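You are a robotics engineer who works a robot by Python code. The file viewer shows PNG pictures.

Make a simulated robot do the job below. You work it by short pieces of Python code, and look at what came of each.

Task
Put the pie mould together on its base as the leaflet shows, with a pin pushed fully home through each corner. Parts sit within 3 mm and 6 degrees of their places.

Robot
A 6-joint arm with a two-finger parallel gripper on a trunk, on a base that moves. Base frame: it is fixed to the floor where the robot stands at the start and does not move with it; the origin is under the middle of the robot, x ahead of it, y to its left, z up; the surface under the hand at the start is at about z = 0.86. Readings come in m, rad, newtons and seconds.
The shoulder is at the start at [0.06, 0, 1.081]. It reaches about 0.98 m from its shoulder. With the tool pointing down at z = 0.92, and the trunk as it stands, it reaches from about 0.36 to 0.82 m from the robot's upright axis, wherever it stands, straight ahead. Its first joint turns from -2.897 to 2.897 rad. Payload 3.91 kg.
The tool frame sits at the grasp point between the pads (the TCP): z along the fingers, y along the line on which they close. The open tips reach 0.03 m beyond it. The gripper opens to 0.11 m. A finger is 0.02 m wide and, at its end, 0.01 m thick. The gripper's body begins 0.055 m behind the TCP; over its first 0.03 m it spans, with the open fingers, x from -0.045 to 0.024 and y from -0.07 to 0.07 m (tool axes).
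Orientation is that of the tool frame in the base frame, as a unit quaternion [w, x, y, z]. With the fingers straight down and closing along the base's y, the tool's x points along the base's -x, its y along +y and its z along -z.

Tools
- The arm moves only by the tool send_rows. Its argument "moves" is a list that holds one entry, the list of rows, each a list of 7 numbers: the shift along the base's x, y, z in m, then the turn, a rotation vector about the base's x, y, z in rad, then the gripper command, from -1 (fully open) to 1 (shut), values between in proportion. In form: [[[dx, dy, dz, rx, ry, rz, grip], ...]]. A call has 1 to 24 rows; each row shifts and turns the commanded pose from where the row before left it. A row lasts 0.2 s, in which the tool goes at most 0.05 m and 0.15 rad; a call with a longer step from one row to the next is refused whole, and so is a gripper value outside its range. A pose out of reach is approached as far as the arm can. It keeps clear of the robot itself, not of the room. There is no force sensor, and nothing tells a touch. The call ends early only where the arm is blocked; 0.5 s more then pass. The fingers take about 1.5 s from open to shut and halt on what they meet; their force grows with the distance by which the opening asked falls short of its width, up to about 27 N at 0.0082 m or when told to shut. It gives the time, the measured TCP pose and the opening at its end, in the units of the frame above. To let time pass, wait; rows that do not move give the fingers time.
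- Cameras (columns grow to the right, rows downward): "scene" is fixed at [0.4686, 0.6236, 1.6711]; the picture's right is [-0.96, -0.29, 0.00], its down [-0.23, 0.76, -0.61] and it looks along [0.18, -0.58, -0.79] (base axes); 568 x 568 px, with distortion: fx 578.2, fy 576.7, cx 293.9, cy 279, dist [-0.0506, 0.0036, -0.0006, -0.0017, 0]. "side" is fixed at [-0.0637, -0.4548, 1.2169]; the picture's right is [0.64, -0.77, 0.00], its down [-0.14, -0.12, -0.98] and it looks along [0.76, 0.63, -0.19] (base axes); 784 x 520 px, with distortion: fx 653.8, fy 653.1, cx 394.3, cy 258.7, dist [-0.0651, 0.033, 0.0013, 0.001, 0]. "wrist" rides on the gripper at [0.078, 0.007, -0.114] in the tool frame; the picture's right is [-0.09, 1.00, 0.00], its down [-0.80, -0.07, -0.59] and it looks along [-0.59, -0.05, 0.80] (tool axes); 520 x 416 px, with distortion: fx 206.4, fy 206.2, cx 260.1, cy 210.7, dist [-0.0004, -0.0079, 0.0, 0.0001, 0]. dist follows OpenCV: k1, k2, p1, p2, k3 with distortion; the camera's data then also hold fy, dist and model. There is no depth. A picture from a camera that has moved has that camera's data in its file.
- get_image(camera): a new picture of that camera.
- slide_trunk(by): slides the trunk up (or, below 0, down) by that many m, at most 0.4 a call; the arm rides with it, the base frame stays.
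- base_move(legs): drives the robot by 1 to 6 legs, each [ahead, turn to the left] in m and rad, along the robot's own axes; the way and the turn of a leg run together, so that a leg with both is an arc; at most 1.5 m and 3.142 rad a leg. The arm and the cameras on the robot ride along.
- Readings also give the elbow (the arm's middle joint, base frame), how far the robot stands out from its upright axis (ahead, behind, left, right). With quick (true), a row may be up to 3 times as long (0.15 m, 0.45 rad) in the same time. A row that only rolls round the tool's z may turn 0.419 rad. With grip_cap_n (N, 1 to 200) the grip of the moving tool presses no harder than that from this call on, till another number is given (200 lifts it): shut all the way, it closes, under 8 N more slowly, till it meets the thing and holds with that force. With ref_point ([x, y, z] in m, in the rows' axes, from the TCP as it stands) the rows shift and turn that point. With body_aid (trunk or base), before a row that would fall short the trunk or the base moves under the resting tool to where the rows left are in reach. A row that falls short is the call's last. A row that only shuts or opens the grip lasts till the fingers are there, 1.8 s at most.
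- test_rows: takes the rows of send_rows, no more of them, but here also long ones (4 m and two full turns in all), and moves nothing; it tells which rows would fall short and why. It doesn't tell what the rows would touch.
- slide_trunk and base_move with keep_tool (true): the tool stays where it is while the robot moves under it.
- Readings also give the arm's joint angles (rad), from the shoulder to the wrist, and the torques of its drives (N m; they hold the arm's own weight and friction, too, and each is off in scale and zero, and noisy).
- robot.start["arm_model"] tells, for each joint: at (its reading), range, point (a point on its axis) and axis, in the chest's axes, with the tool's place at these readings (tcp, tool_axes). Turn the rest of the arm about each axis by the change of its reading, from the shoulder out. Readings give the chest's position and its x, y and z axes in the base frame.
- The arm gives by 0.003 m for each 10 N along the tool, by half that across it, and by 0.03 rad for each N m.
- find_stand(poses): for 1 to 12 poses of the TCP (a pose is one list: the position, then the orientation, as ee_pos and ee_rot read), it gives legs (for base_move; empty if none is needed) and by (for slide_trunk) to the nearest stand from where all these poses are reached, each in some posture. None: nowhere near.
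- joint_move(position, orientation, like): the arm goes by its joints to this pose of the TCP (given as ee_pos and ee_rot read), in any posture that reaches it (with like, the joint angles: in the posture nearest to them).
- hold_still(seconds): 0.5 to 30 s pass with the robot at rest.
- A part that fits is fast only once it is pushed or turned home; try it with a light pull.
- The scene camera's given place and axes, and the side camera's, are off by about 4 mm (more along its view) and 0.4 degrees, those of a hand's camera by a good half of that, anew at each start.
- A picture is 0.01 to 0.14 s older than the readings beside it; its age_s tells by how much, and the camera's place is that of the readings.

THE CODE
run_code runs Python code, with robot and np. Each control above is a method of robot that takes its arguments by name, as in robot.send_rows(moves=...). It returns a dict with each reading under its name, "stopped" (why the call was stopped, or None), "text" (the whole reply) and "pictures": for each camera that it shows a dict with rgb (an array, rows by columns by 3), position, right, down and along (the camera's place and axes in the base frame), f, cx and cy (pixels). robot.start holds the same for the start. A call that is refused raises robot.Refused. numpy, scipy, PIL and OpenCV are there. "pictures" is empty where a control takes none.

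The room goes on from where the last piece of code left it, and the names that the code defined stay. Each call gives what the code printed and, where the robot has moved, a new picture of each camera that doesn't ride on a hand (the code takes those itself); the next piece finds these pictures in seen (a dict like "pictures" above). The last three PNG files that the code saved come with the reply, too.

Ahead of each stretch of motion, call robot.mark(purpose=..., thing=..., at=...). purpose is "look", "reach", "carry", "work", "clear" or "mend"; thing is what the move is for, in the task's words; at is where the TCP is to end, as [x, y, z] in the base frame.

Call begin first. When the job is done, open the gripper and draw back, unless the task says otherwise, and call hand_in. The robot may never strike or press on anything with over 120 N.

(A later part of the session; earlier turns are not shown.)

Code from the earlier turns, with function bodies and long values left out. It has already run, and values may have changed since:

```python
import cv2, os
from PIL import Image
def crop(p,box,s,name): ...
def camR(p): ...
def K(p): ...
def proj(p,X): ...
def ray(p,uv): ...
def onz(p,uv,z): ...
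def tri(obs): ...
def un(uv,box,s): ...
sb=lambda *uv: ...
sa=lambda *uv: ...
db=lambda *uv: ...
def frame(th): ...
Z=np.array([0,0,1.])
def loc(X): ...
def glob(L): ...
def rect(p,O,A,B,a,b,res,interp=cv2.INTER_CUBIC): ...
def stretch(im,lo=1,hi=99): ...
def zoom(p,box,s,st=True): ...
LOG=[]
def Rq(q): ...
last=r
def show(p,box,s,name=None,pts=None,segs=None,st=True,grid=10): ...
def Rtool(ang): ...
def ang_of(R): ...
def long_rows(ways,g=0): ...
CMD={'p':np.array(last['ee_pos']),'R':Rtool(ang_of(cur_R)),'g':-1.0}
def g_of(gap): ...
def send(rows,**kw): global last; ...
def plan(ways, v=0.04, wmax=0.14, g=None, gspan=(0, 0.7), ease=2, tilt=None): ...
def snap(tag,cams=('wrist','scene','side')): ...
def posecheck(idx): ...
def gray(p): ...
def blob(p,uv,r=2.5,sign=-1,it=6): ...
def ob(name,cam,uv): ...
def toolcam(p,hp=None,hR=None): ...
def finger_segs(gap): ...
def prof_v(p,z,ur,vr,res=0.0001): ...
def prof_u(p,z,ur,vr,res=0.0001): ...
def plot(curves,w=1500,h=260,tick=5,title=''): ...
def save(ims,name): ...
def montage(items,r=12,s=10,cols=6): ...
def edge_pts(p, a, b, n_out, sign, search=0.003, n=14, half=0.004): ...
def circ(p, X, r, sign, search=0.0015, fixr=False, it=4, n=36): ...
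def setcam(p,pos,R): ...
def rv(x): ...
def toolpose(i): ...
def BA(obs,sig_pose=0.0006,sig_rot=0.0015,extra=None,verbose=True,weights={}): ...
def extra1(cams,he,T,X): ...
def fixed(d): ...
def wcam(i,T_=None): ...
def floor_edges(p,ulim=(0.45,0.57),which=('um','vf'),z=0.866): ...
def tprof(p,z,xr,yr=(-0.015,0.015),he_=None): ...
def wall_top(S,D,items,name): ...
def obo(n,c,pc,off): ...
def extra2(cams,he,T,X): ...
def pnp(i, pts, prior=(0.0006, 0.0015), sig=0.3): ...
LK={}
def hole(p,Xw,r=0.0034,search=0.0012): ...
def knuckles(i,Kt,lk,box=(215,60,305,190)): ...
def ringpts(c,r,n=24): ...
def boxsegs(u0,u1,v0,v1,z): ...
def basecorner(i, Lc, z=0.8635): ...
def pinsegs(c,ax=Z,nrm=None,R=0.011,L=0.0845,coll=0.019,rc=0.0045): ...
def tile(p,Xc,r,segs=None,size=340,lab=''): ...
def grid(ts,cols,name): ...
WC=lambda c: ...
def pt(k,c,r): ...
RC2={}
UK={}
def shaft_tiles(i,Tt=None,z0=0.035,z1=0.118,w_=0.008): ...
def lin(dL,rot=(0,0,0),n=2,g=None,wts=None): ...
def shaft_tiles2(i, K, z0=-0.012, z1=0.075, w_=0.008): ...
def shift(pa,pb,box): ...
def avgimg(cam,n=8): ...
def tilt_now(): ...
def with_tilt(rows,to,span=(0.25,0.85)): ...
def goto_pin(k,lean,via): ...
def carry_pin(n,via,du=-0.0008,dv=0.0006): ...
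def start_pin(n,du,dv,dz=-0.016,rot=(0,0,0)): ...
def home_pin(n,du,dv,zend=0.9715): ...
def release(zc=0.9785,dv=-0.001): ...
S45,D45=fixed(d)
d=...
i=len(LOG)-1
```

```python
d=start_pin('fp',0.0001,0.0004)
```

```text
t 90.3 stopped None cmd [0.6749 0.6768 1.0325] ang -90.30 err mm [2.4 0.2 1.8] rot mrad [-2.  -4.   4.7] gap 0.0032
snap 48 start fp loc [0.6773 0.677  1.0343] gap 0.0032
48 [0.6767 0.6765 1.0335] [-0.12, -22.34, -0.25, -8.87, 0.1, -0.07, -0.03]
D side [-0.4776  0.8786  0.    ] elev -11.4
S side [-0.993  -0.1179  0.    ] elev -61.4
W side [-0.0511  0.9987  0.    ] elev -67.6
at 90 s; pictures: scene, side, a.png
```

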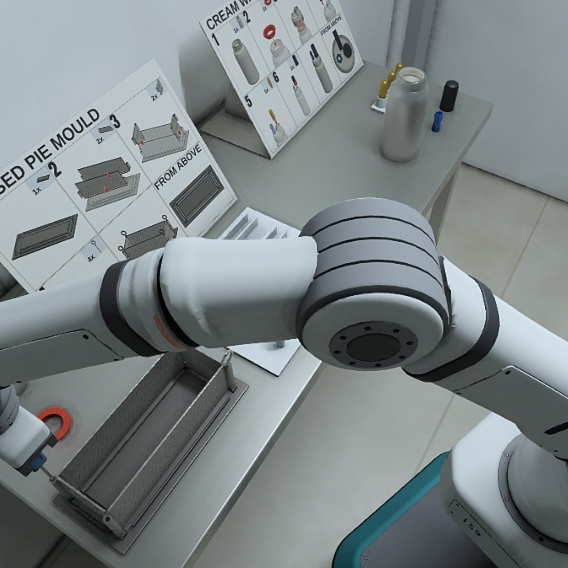

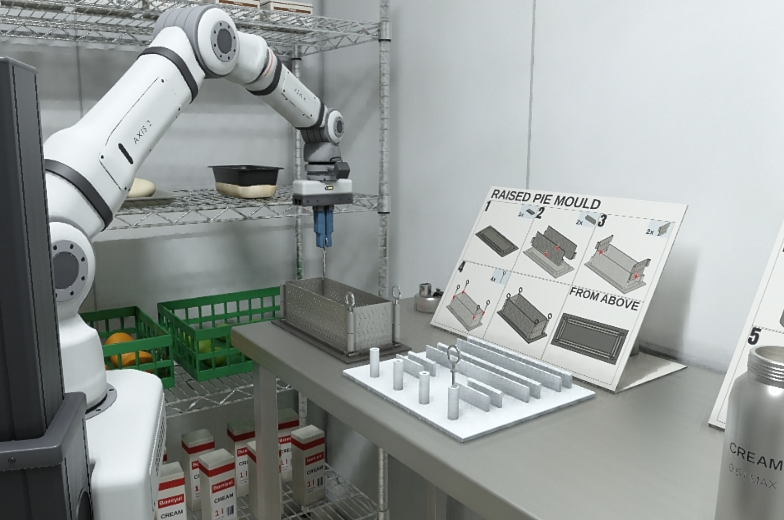

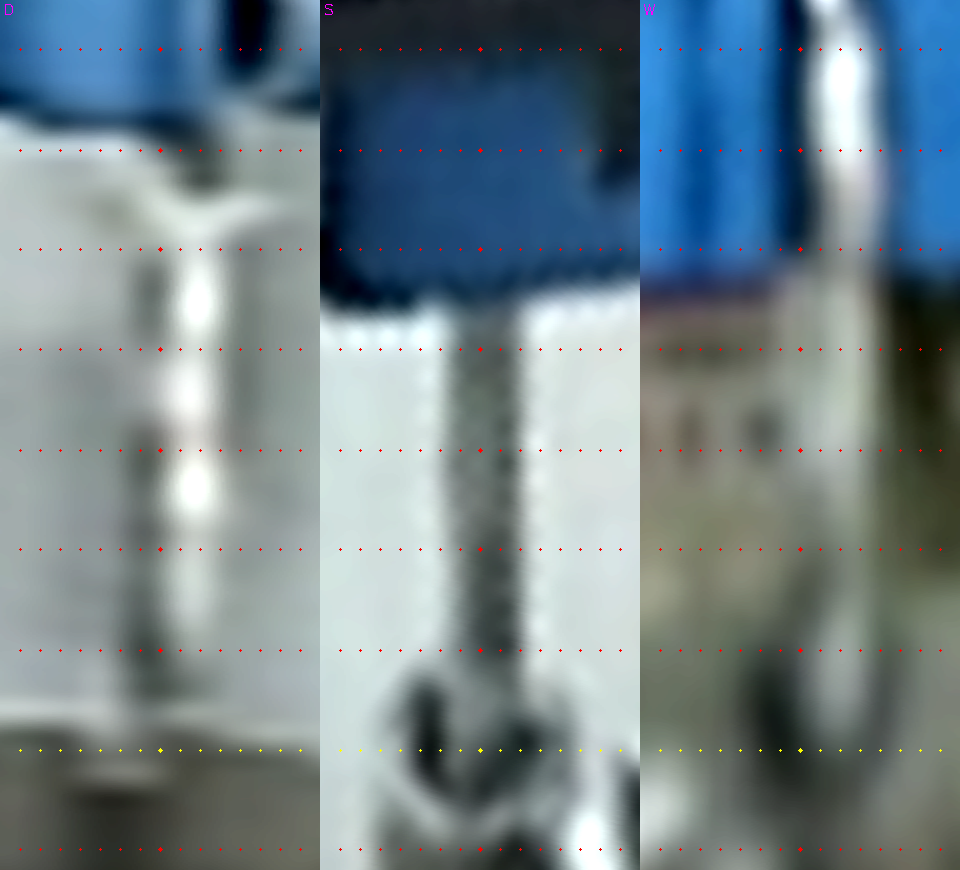

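```python
d=home_pin('fp',0.0004,-0.0009,zend=0.9715)
Image.fromarray(np.hstack([show(d['side'],(265,240,345,340),7),show(d['scene'],(25,440,125,540),7)])).save('b.png')
```

```text
t 92.2 stopped None cmd [0.6753 0.6764 0.9715] ang -90.30 err mm [1.8 0.2 7.6] rot mrad [-4.8 -3.6  6.3] gap 0.0032
snap 49 home fp loc [0.6771 0.6765 0.9791] gap 0.0032
49 [0.6771 0.6768 0.9788] [-0.3, -14.59, -0.45, -4.31, 0.15, -0.11, -0.02]
D side [-0.4776  0.8786  0.    ] elev -11.4
S side [-0.993  -0.1179  0.    ] elev -61.4
W side [-0.0509  0.9987  0.    ] elev -60.0
at 92 s; pictures: scene, side, a.png, b.png
```

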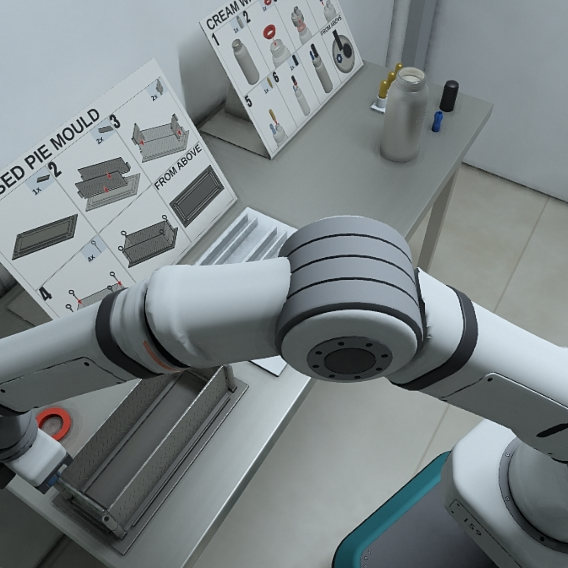

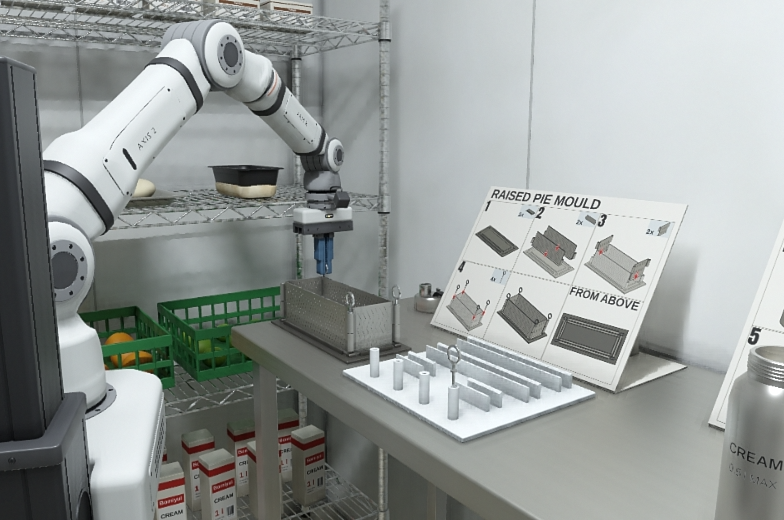

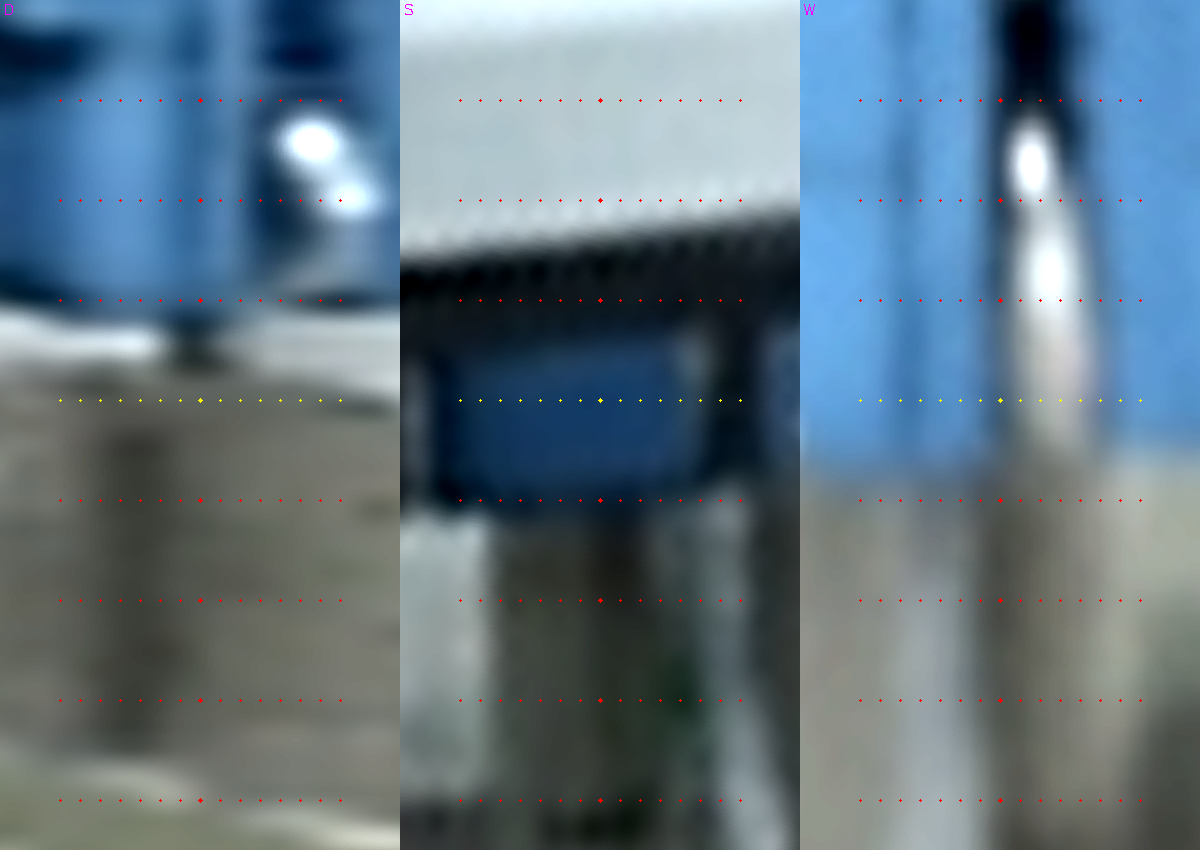

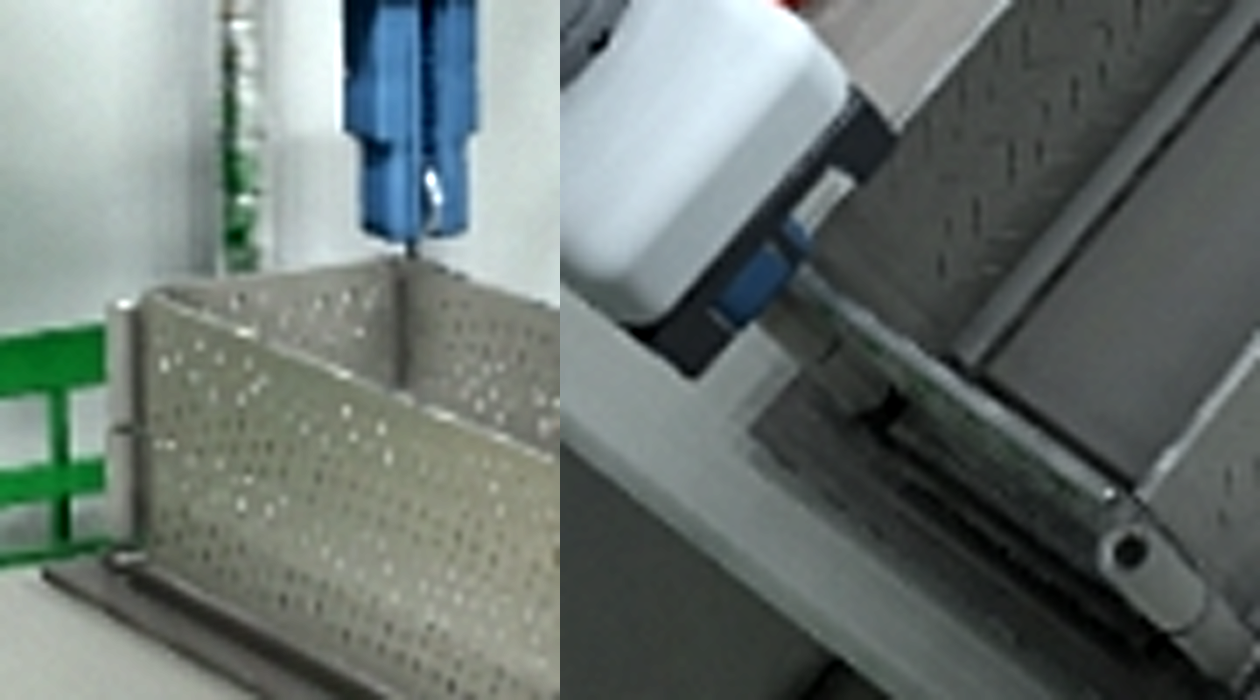

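```python
release(zc=0.9778,dv=-0.0008)
RC2[1]=RC2[1]+glob([-0.0008,0.0008,0])
d=goto_pin(1,0.028,[(0.64,0.668,1.03),(0.18,0.573,1.028)])
S50,D50=fixed(d)
grid([tile(p,UK[n]+0.005*Z,r_,sg,400) for p,n,r_ in ((D50,'fp',20),(S50,'fp',24),(D50,'fm',22)) for sg in (None,pinsegs(UK[n]+0.0213*Z,L=0.02,coll=0.0203))],2,'b.png')
for n in ('np',):
    b=blob(S50,proj(S50,UK[n])[0],2.8); Xn=onz(S50,b,0.938)[0]; print(n,loc(Xn)*1e3,loc(Xn-UK[n])*1e3,loc(Xn-LK[n])*1e3); UK[n]=Xn
```

```text
t 93.1 stopped None cmd [0.6753 0.6756 0.9778] ang -90.30 err mm [ 1.1  0.8 -1.3] rot mrad [6.  2.  6.3] gap 0.0187
t 97.1 stopped None cmd [0.1408 0.5672 0.971 ] ang -90.30 err mm [ 1.7 -1.4 -1.3] rot mrad [5.4 4.4 4.6] gap 0.0187
snap 50 astride pin1 loc [0.1425 0.5658 0.9697] gap 0.0187
[0.1425 0.5654 0.9698]
np [675.008 583.222 938.   ] [0.0452 0.0052 0.    ] [-0.7292 -0.4625 34.2   ]
at 97 s; pictures: scene, side, a.png, b.png
```

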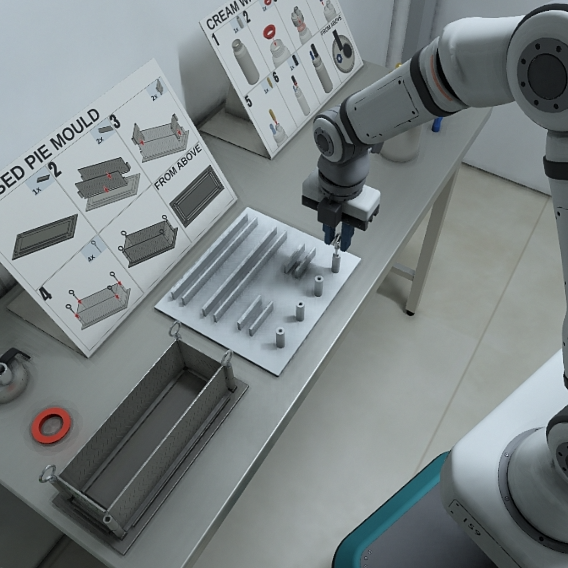

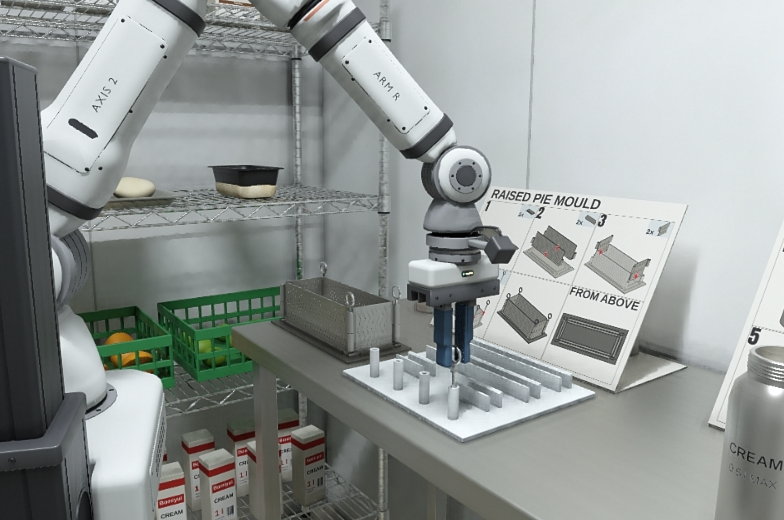

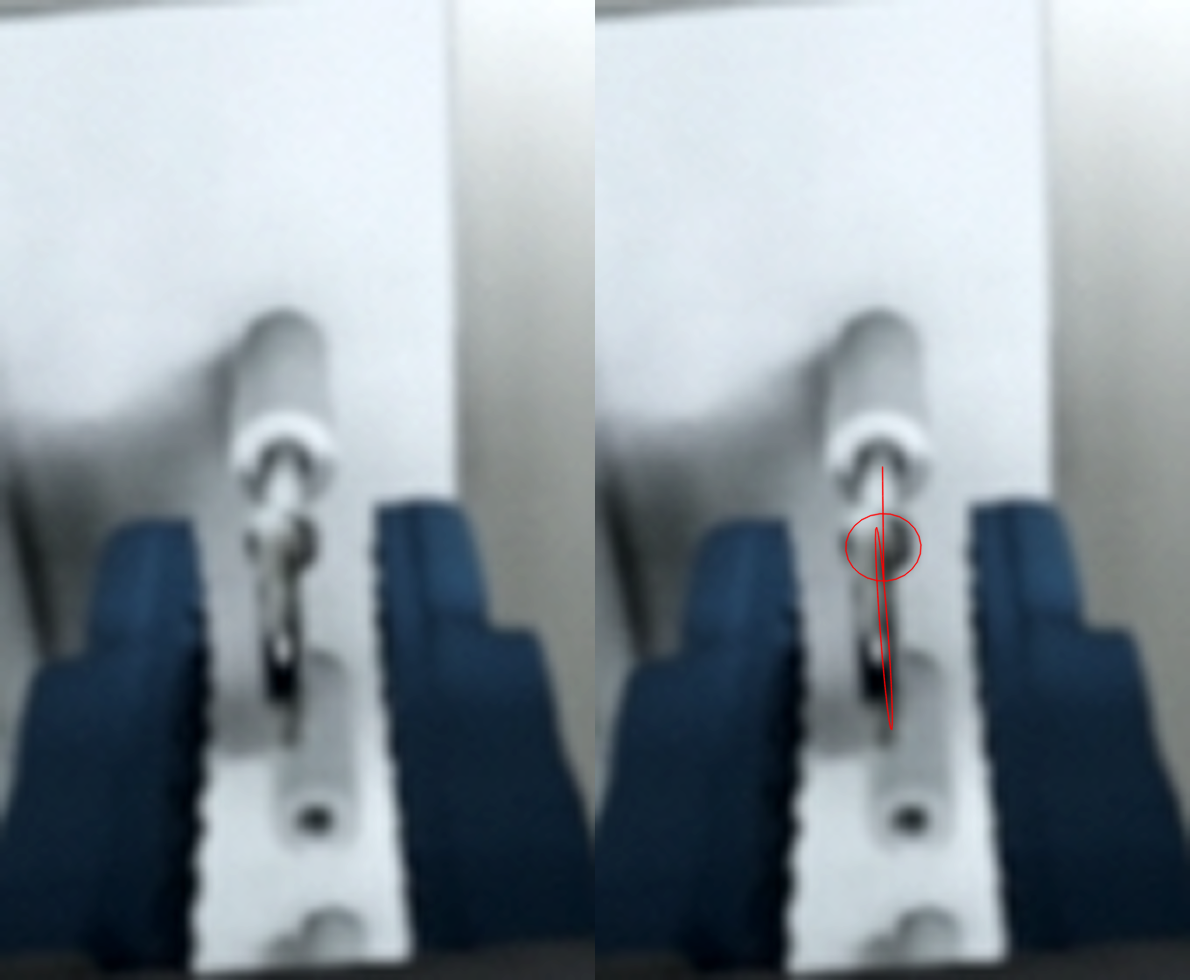

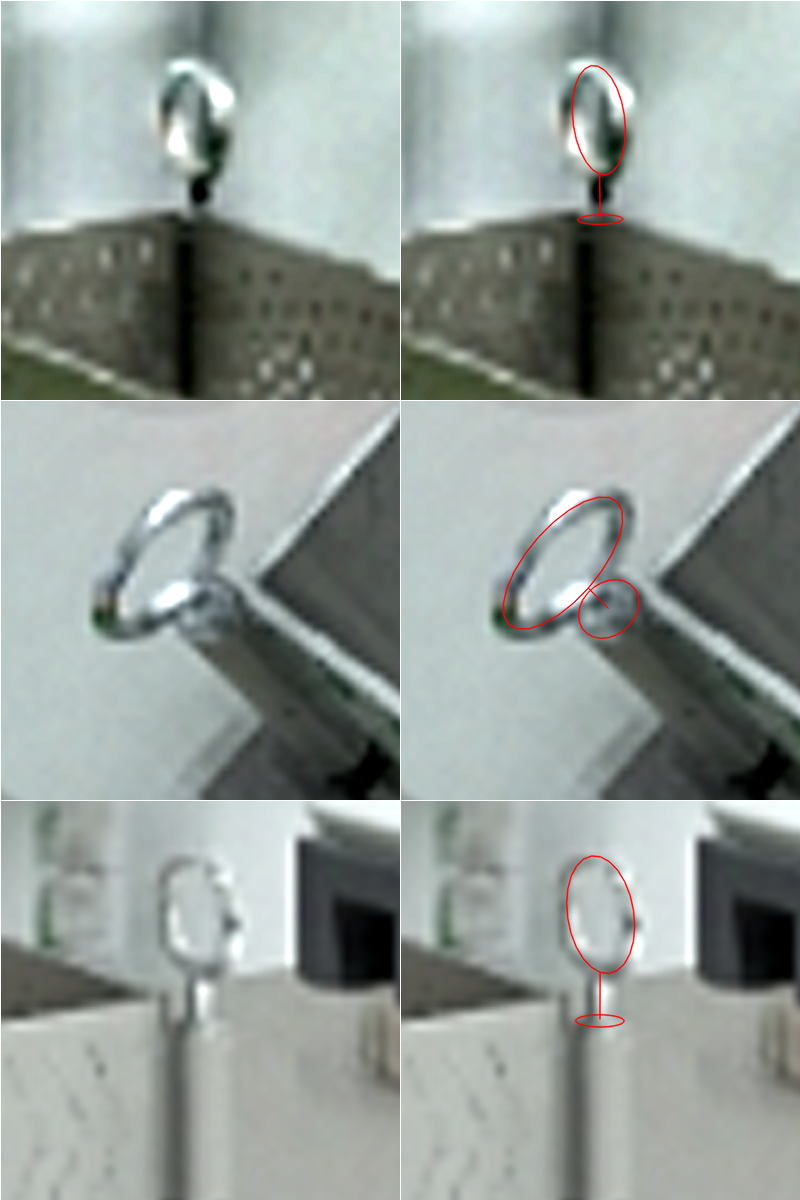

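```python
d=carry_pin('np',[(0.175,0.566,1.07),(0.424,0.566,1.092),(0.64,0.580,1.076),(0.672,0.5835,1.062)],du=-0.0014,dv=0.0010)
i=len(LOG)-1; Image.fromarray(np.hstack([show(LOG[j]['wrist'],(235,120,285,205),11) for j in (47,i)])).save('b.png')
```

```text
t 97.9 stopped None cmd [0.1408 0.5672 0.971 ] ang -90.30 err mm [ 1.6 -1.3 -1.4] rot mrad [5.4 4.4 4.6] gap 0.0037
snap 51 grip loc [0.1425 0.5659 0.9696] gap 0.0037
t 101.9 stopped None cmd [0.6736 0.5842 1.0485] ang -90.30 err mm [ 0.6  0.8 -1.1] rot mrad [ 2.8 -0.4  4.7] gap 0.0037
snap 52 hover np loc [0.6742 0.585  1.0474] gap 0.0037
52 [0.6741 0.5842 1.0472] [0.1, -18.77, -0.44, -8.01, 0.14, -0.08, -0.04]
D side [-0.4199  0.9076  0.    ] elev -11.8
S side [-0.9875 -0.1575  0.    ] elev -67.4
W side [-0.0479  0.9988  0.    ] elev -68.4
at 102 s; pictures: scene, side, a.png, b.png
```

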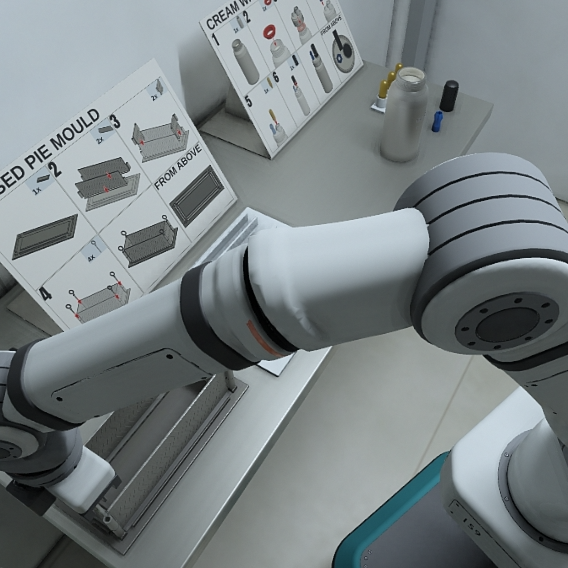

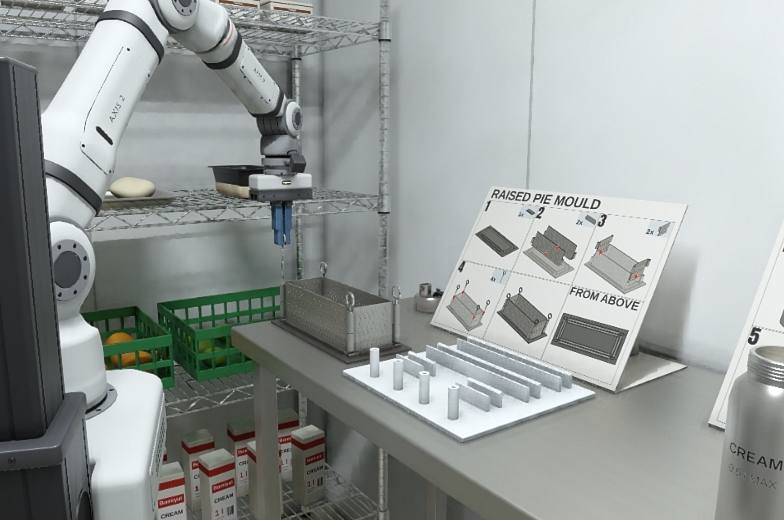

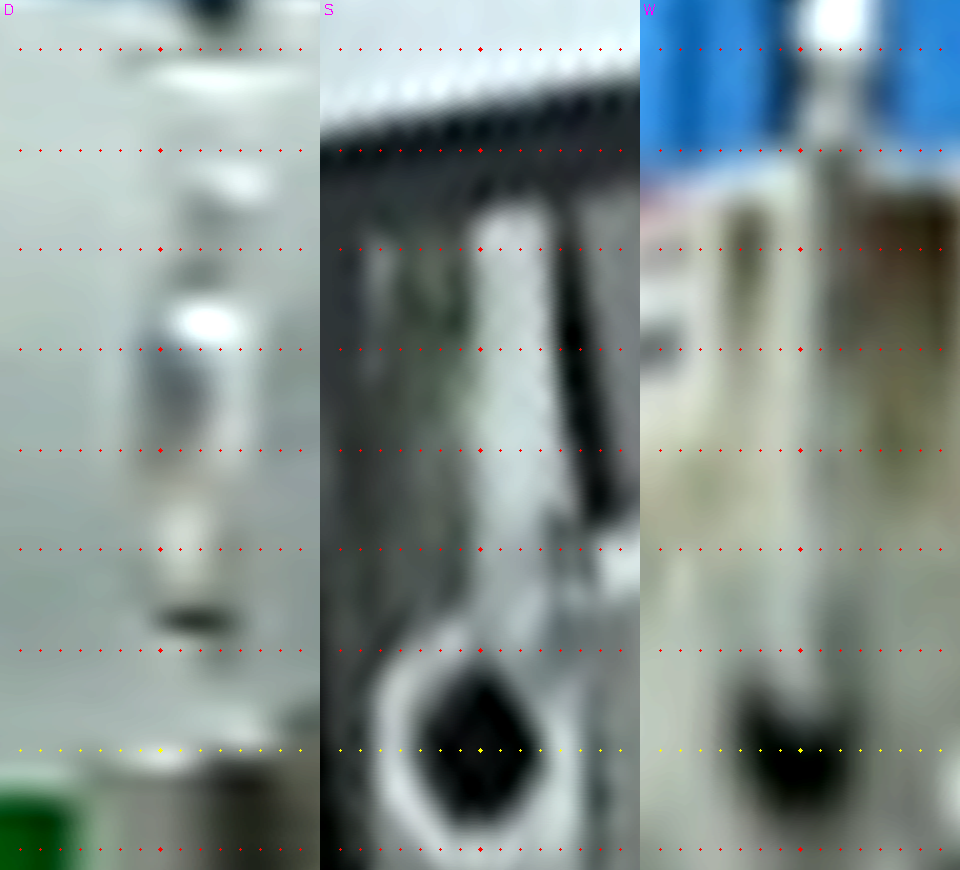

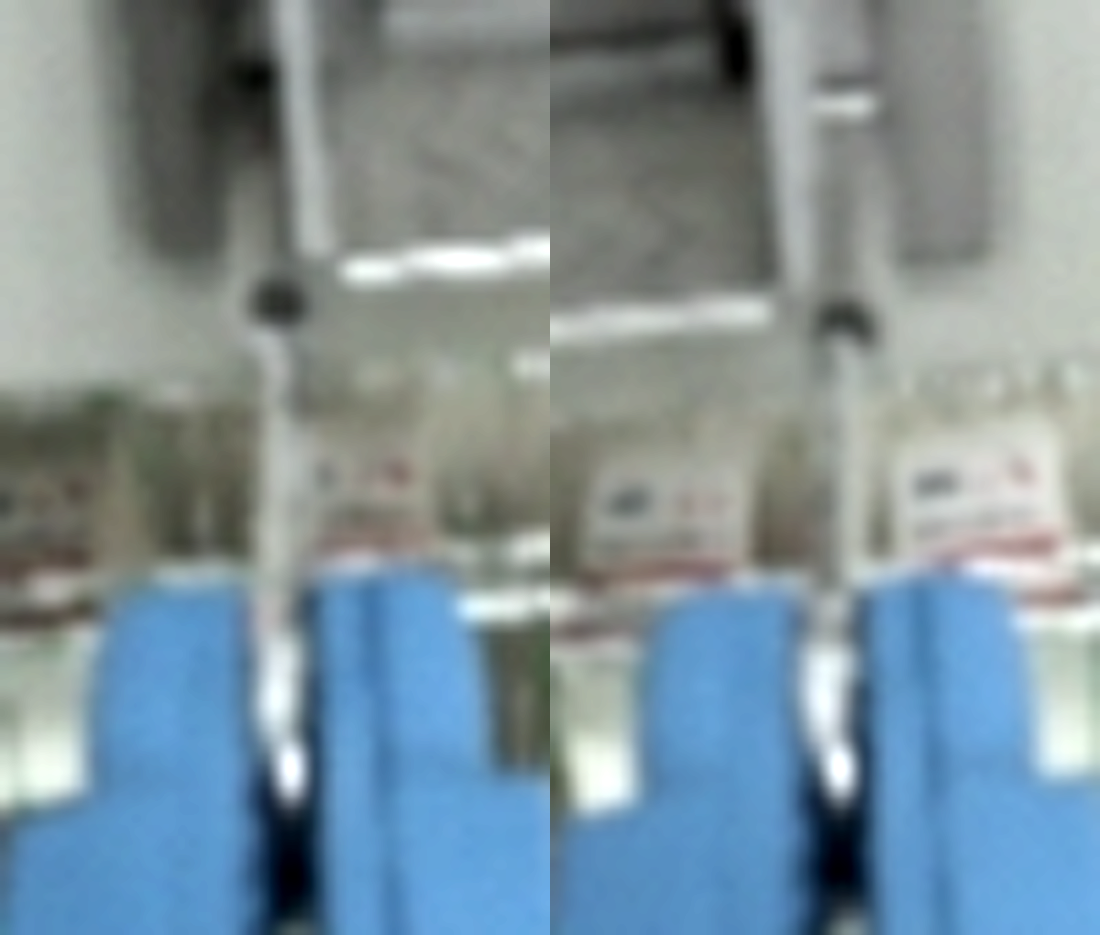

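```python
d=start_pin('np',0.0014,-0.0004,dz=-0.015)
```

```text
t 103.1 stopped None cmd [0.675  0.5838 1.0335] ang -90.30 err mm [1.8 0.2 0.3] rot mrad [ 2.8 -0.4  4.7] gap 0.0037
snap 53 start np loc [0.6768 0.584  1.0338] gap 0.0037
53 [0.6767 0.5841 1.0334] [0.22, -18.86, -0.38, -7.86, 0.12, -0.09, -0.07]
D side [-0.4199  0.9076  0.    ] elev -11.8
S side [-0.9875 -0.1575  0.    ] elev -67.4
W side [-0.0525  0.9986  0.    ] elev -67.7
at 103 s; pictures: scene, side, a.png
```

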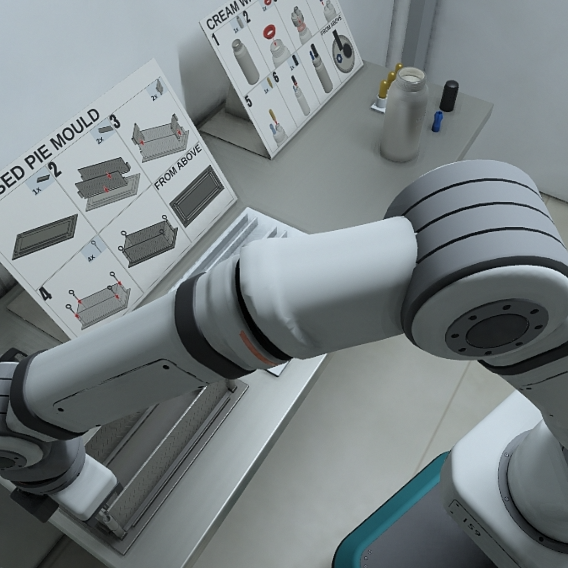

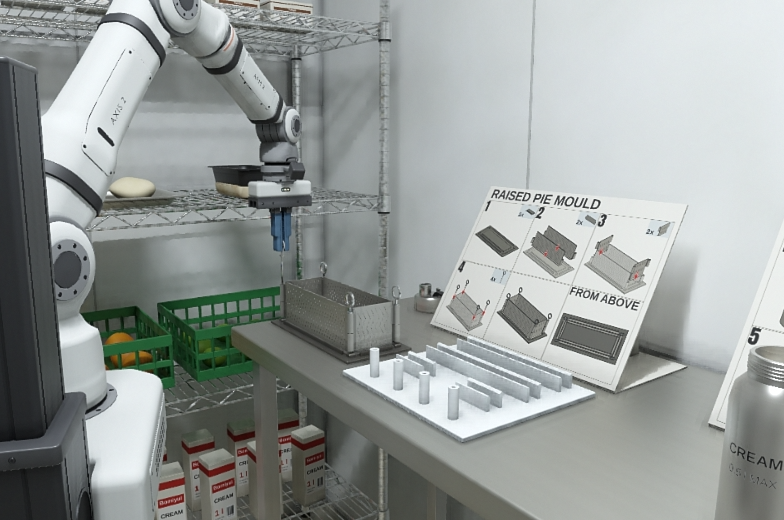

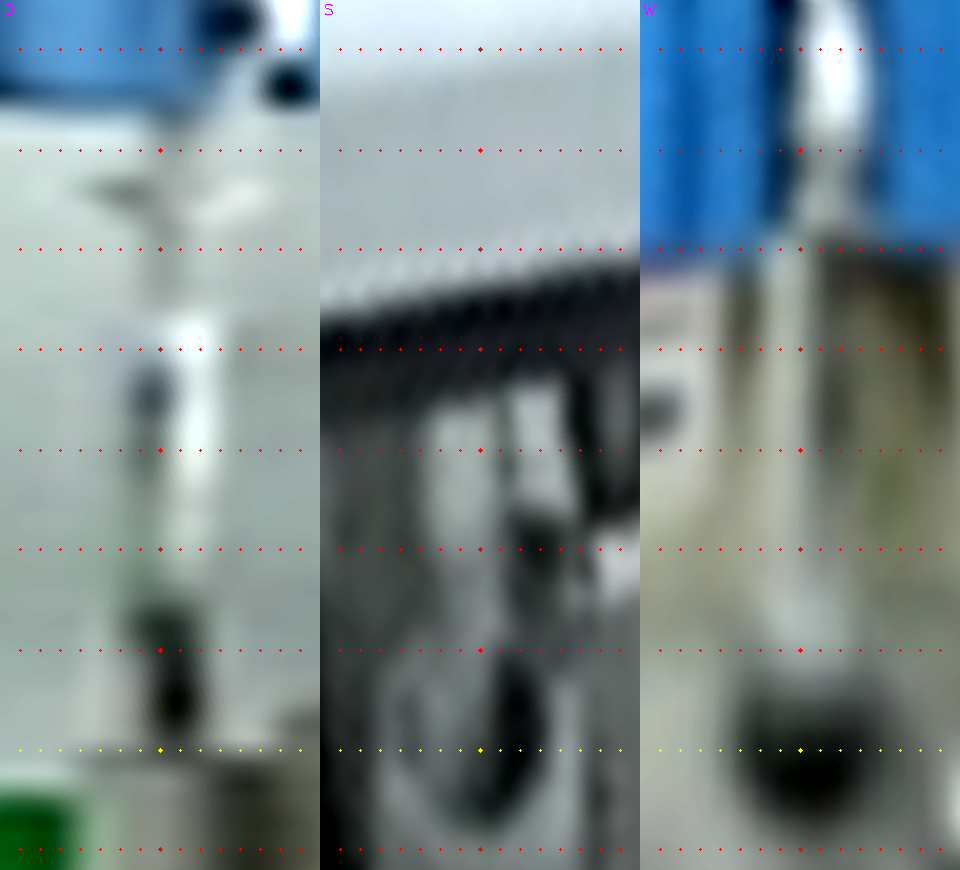

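```python
d=home_pin('np',-0.0003,-0.0003,zend=0.9712)
Image.fromarray(np.hstack([show(d['side'],(255,245,335,345),7),show(d['scene'],(55,455,155,555),7)])).save('b.png')
```

```text
t 104.9 stopped None cmd [0.6747 0.584  0.9712] ang -90.30 err mm [ 2.5 -1.   8.1] rot mrad [0.4 2.8 3.5] gap 0.0037
snap 54 home np loc [0.6773 0.583  0.9793] gap 0.0037
54 [0.6765 0.5834 0.9787] [1.75, -11.42, -0.24, -3.9, -0.26, -0.53, -0.05]
D side [-0.4199  0.9076  0.    ] elev -11.8
S side [-0.9875 -0.1575  0.    ] elev -67.4
W side [-0.0643  0.9979  0.    ] elev -59.9
at 105 s; pictures: scene, side, a.png, b.png
```

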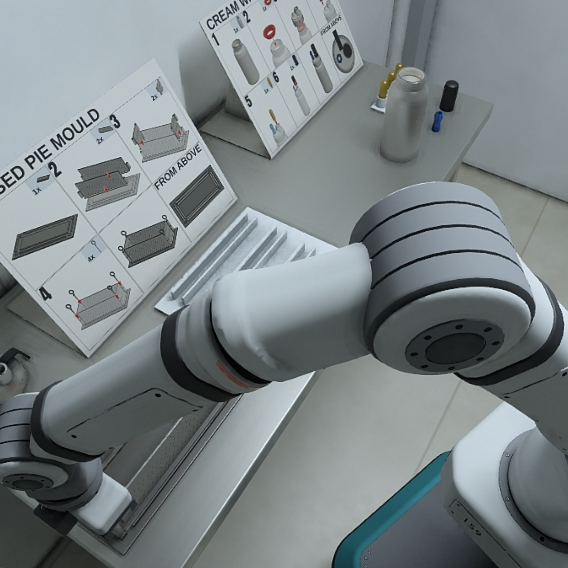

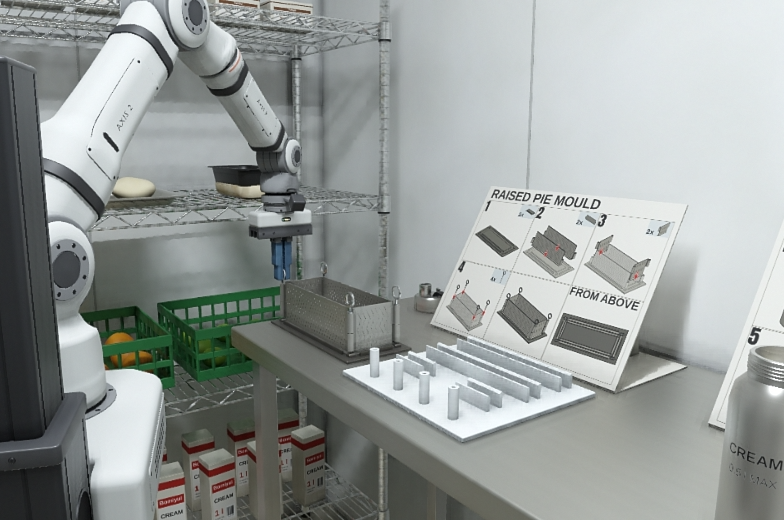

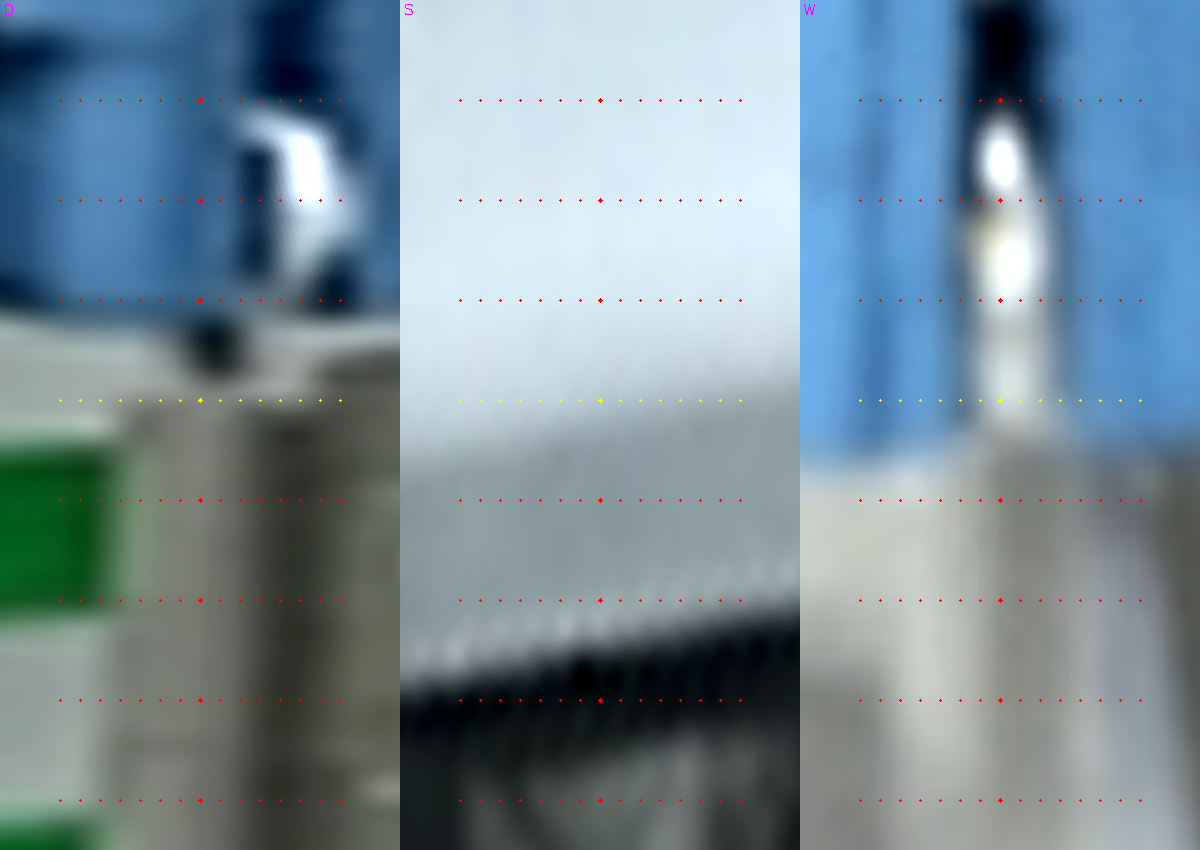

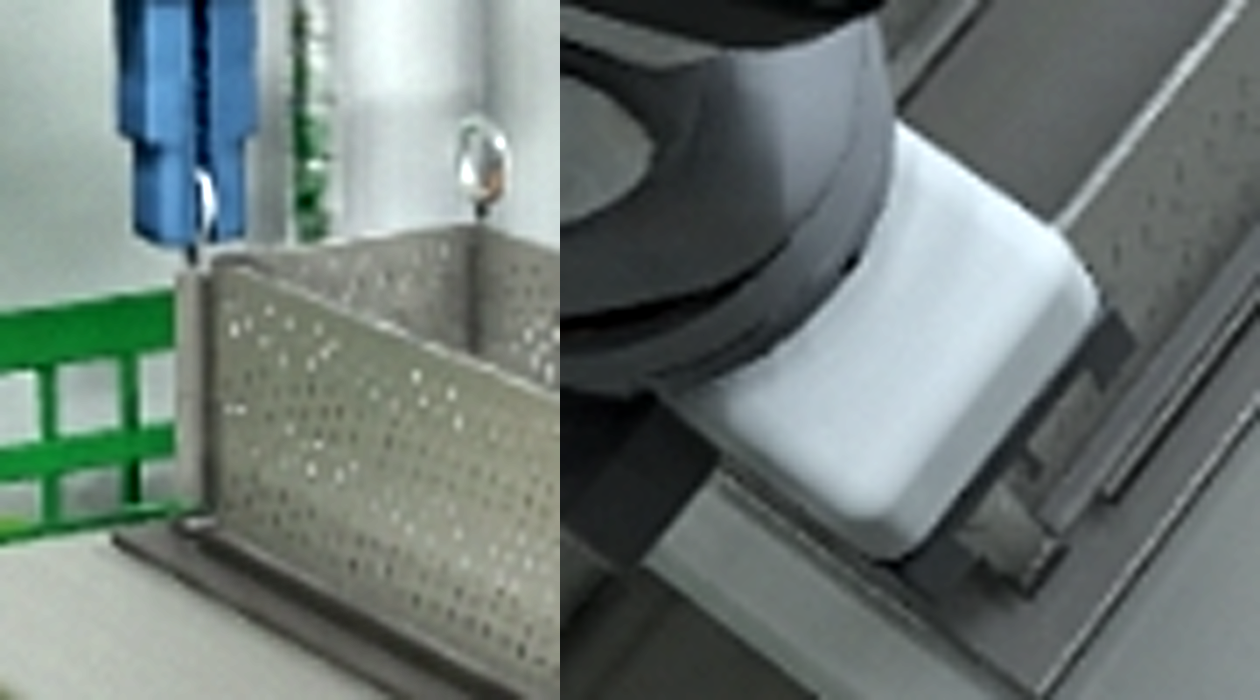

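```python
print(loc(CMD['p']), ang_of(CMD['R']), CMD['g'])
```

```text
[0.6747 0.584  0.9712] -90.30000000000001 1.0
at 105 s; pictures: none, as the robot has not moved
```

```python
robot.mark(purpose='clear',thing='pin',at=glob([0.33,0.52,1.12]).tolist())
c=loc(CMD['p'])
ok=send(lin((0,-0.0008,0.9778-c[2]),n=1)+[[0,0,0,0,0,0,g_of(0.018)]])
print(last['finger_gap'])
if ok and last['finger_gap']>0.014:
    a=ang_of(CMD['R'])
    rows=plan([(0.6747,0.5832,1.012,a),(0.62,0.565,1.07,a),(0.33,0.52,1.12,a)],g=-1,gspan=(0.25,0.9))
    p=loc(CMD['p']).copy()
    for r in rows:
        p=p+loc(np.array(r[:3])); print(np.round(p,4),round(r[6],2))
    print(robot.test_rows(moves=[[[float(x) for x in r] for r in rows]])['text'])
```

```text
t 105.6 stopped None cmd [0.6747 0.5832 0.9778] ang -90.30 err mm [ 1.9 -1.2 -1.4] rot mrad [0.4 2.8 3.5] gap 0.0187
0.0187
[0.6747 0.5832 0.9905] 0.67
[0.6744 0.5831 1.0159] 0.67
[0.6547 0.5758 1.047 ] 0.67
[0.6246 0.5662 1.068 ] 0.52
[0.5898 0.5579 1.0812] 0.33
[0.5541 0.5504 1.0922] 0.13
[0.5178 0.5435 1.1012] -0.07
[0.4808 0.5374 1.1083] -0.27
[0.4435 0.532  1.1136] -0.47
[0.4058 0.5273 1.1173] -0.66
[0.368  0.5233 1.1193] -0.86
[0.3427 0.521  1.1199] -1.0
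[0.33 0.52 1.12] -1.0
every row is in reach
at 106 s; pictures: scene, side
```

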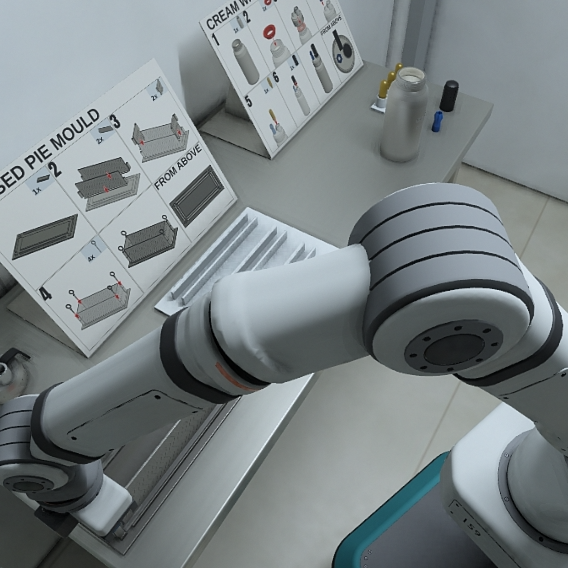

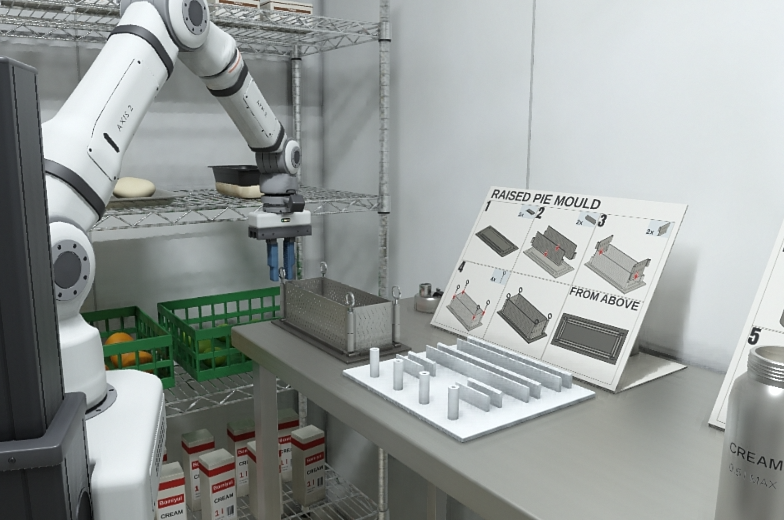

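```python
send(rows)
d=snap('end'); S,D=fixed(d)
tl=[]
for p,r in ((S,0.05),(D,0.05)):
    for n in ('nm','fm','np','fp'):
        try:
            tl.append(tile(p,UK[n]+0.005*Z,35,pinsegs(UK[n]+0.0213*Z,L=0.02,coll=0.0203),400))
        except Exception as e: print(e)
grid(tl,4,'a.png')
```

```text
t 108.6 stopped None cmd [0.33 0.52 1.12] ang -90.30 err mm [-0.4 -1.3 -0.8] rot mrad [1.6 1.2 3.5] gap 0.1101
snap 55 end loc [0.3296 0.5187 1.1192] gap 0.1101
at 109 s; pictures: scene, side, a.png
```

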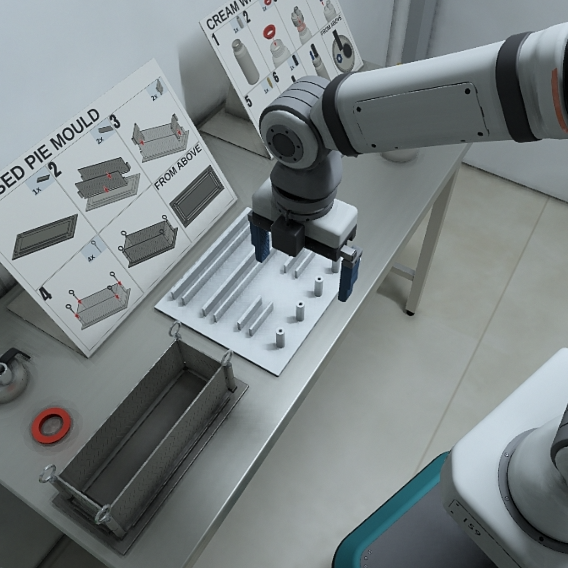

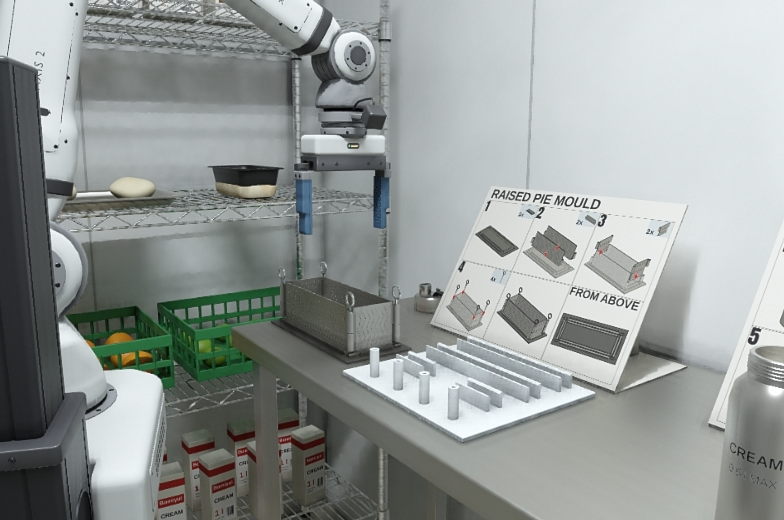

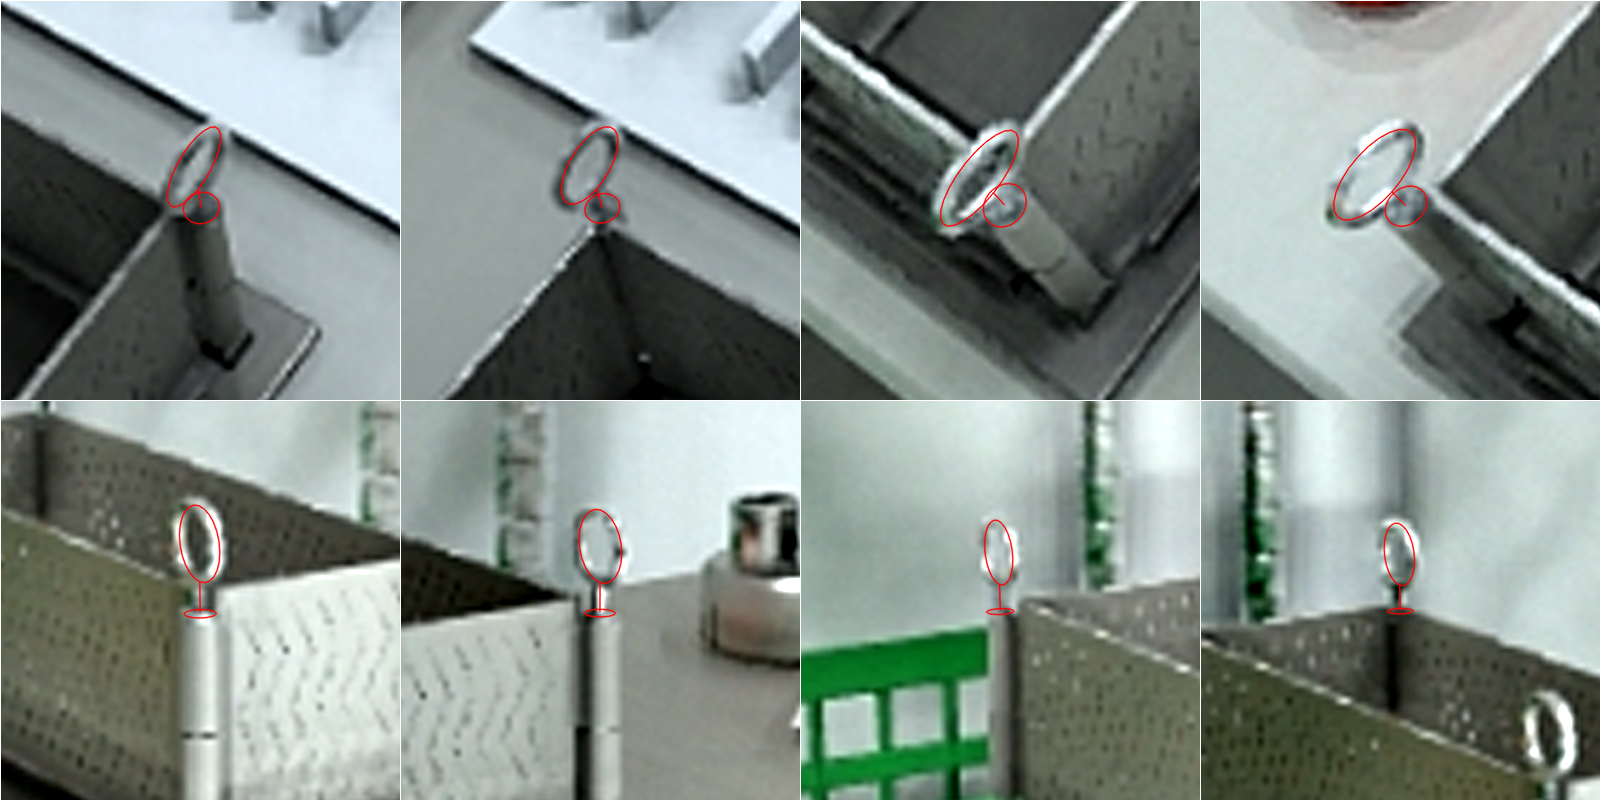

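```python
from PIL import Image
def crop(rgb,box,s):
    return cv2.resize(rgb[box[1]:box[3],box[0]:box[2]],None,fx=s,fy=s,interpolation=cv2.INTER_CUBIC)
Image.fromarray(stretch(crop(S['rgb'],(20,300,280,568),4),0.5,99.5)).save('a.png')
Image.fromarray(stretch(crop(D['rgb'],(255,250,425,375),7),0.5,99.5)).save('b.png')
w=robot.get_image(camera='wrist')['pictures']['wrist']
Image.fromarray(cv2.resize(w['rgb'],None,fx=2,fy=2,interpolation=cv2.INTER_CUBIC)).save('c.png')
```

```text
at 109 s; pictures: a.png, b.png, c.png
```

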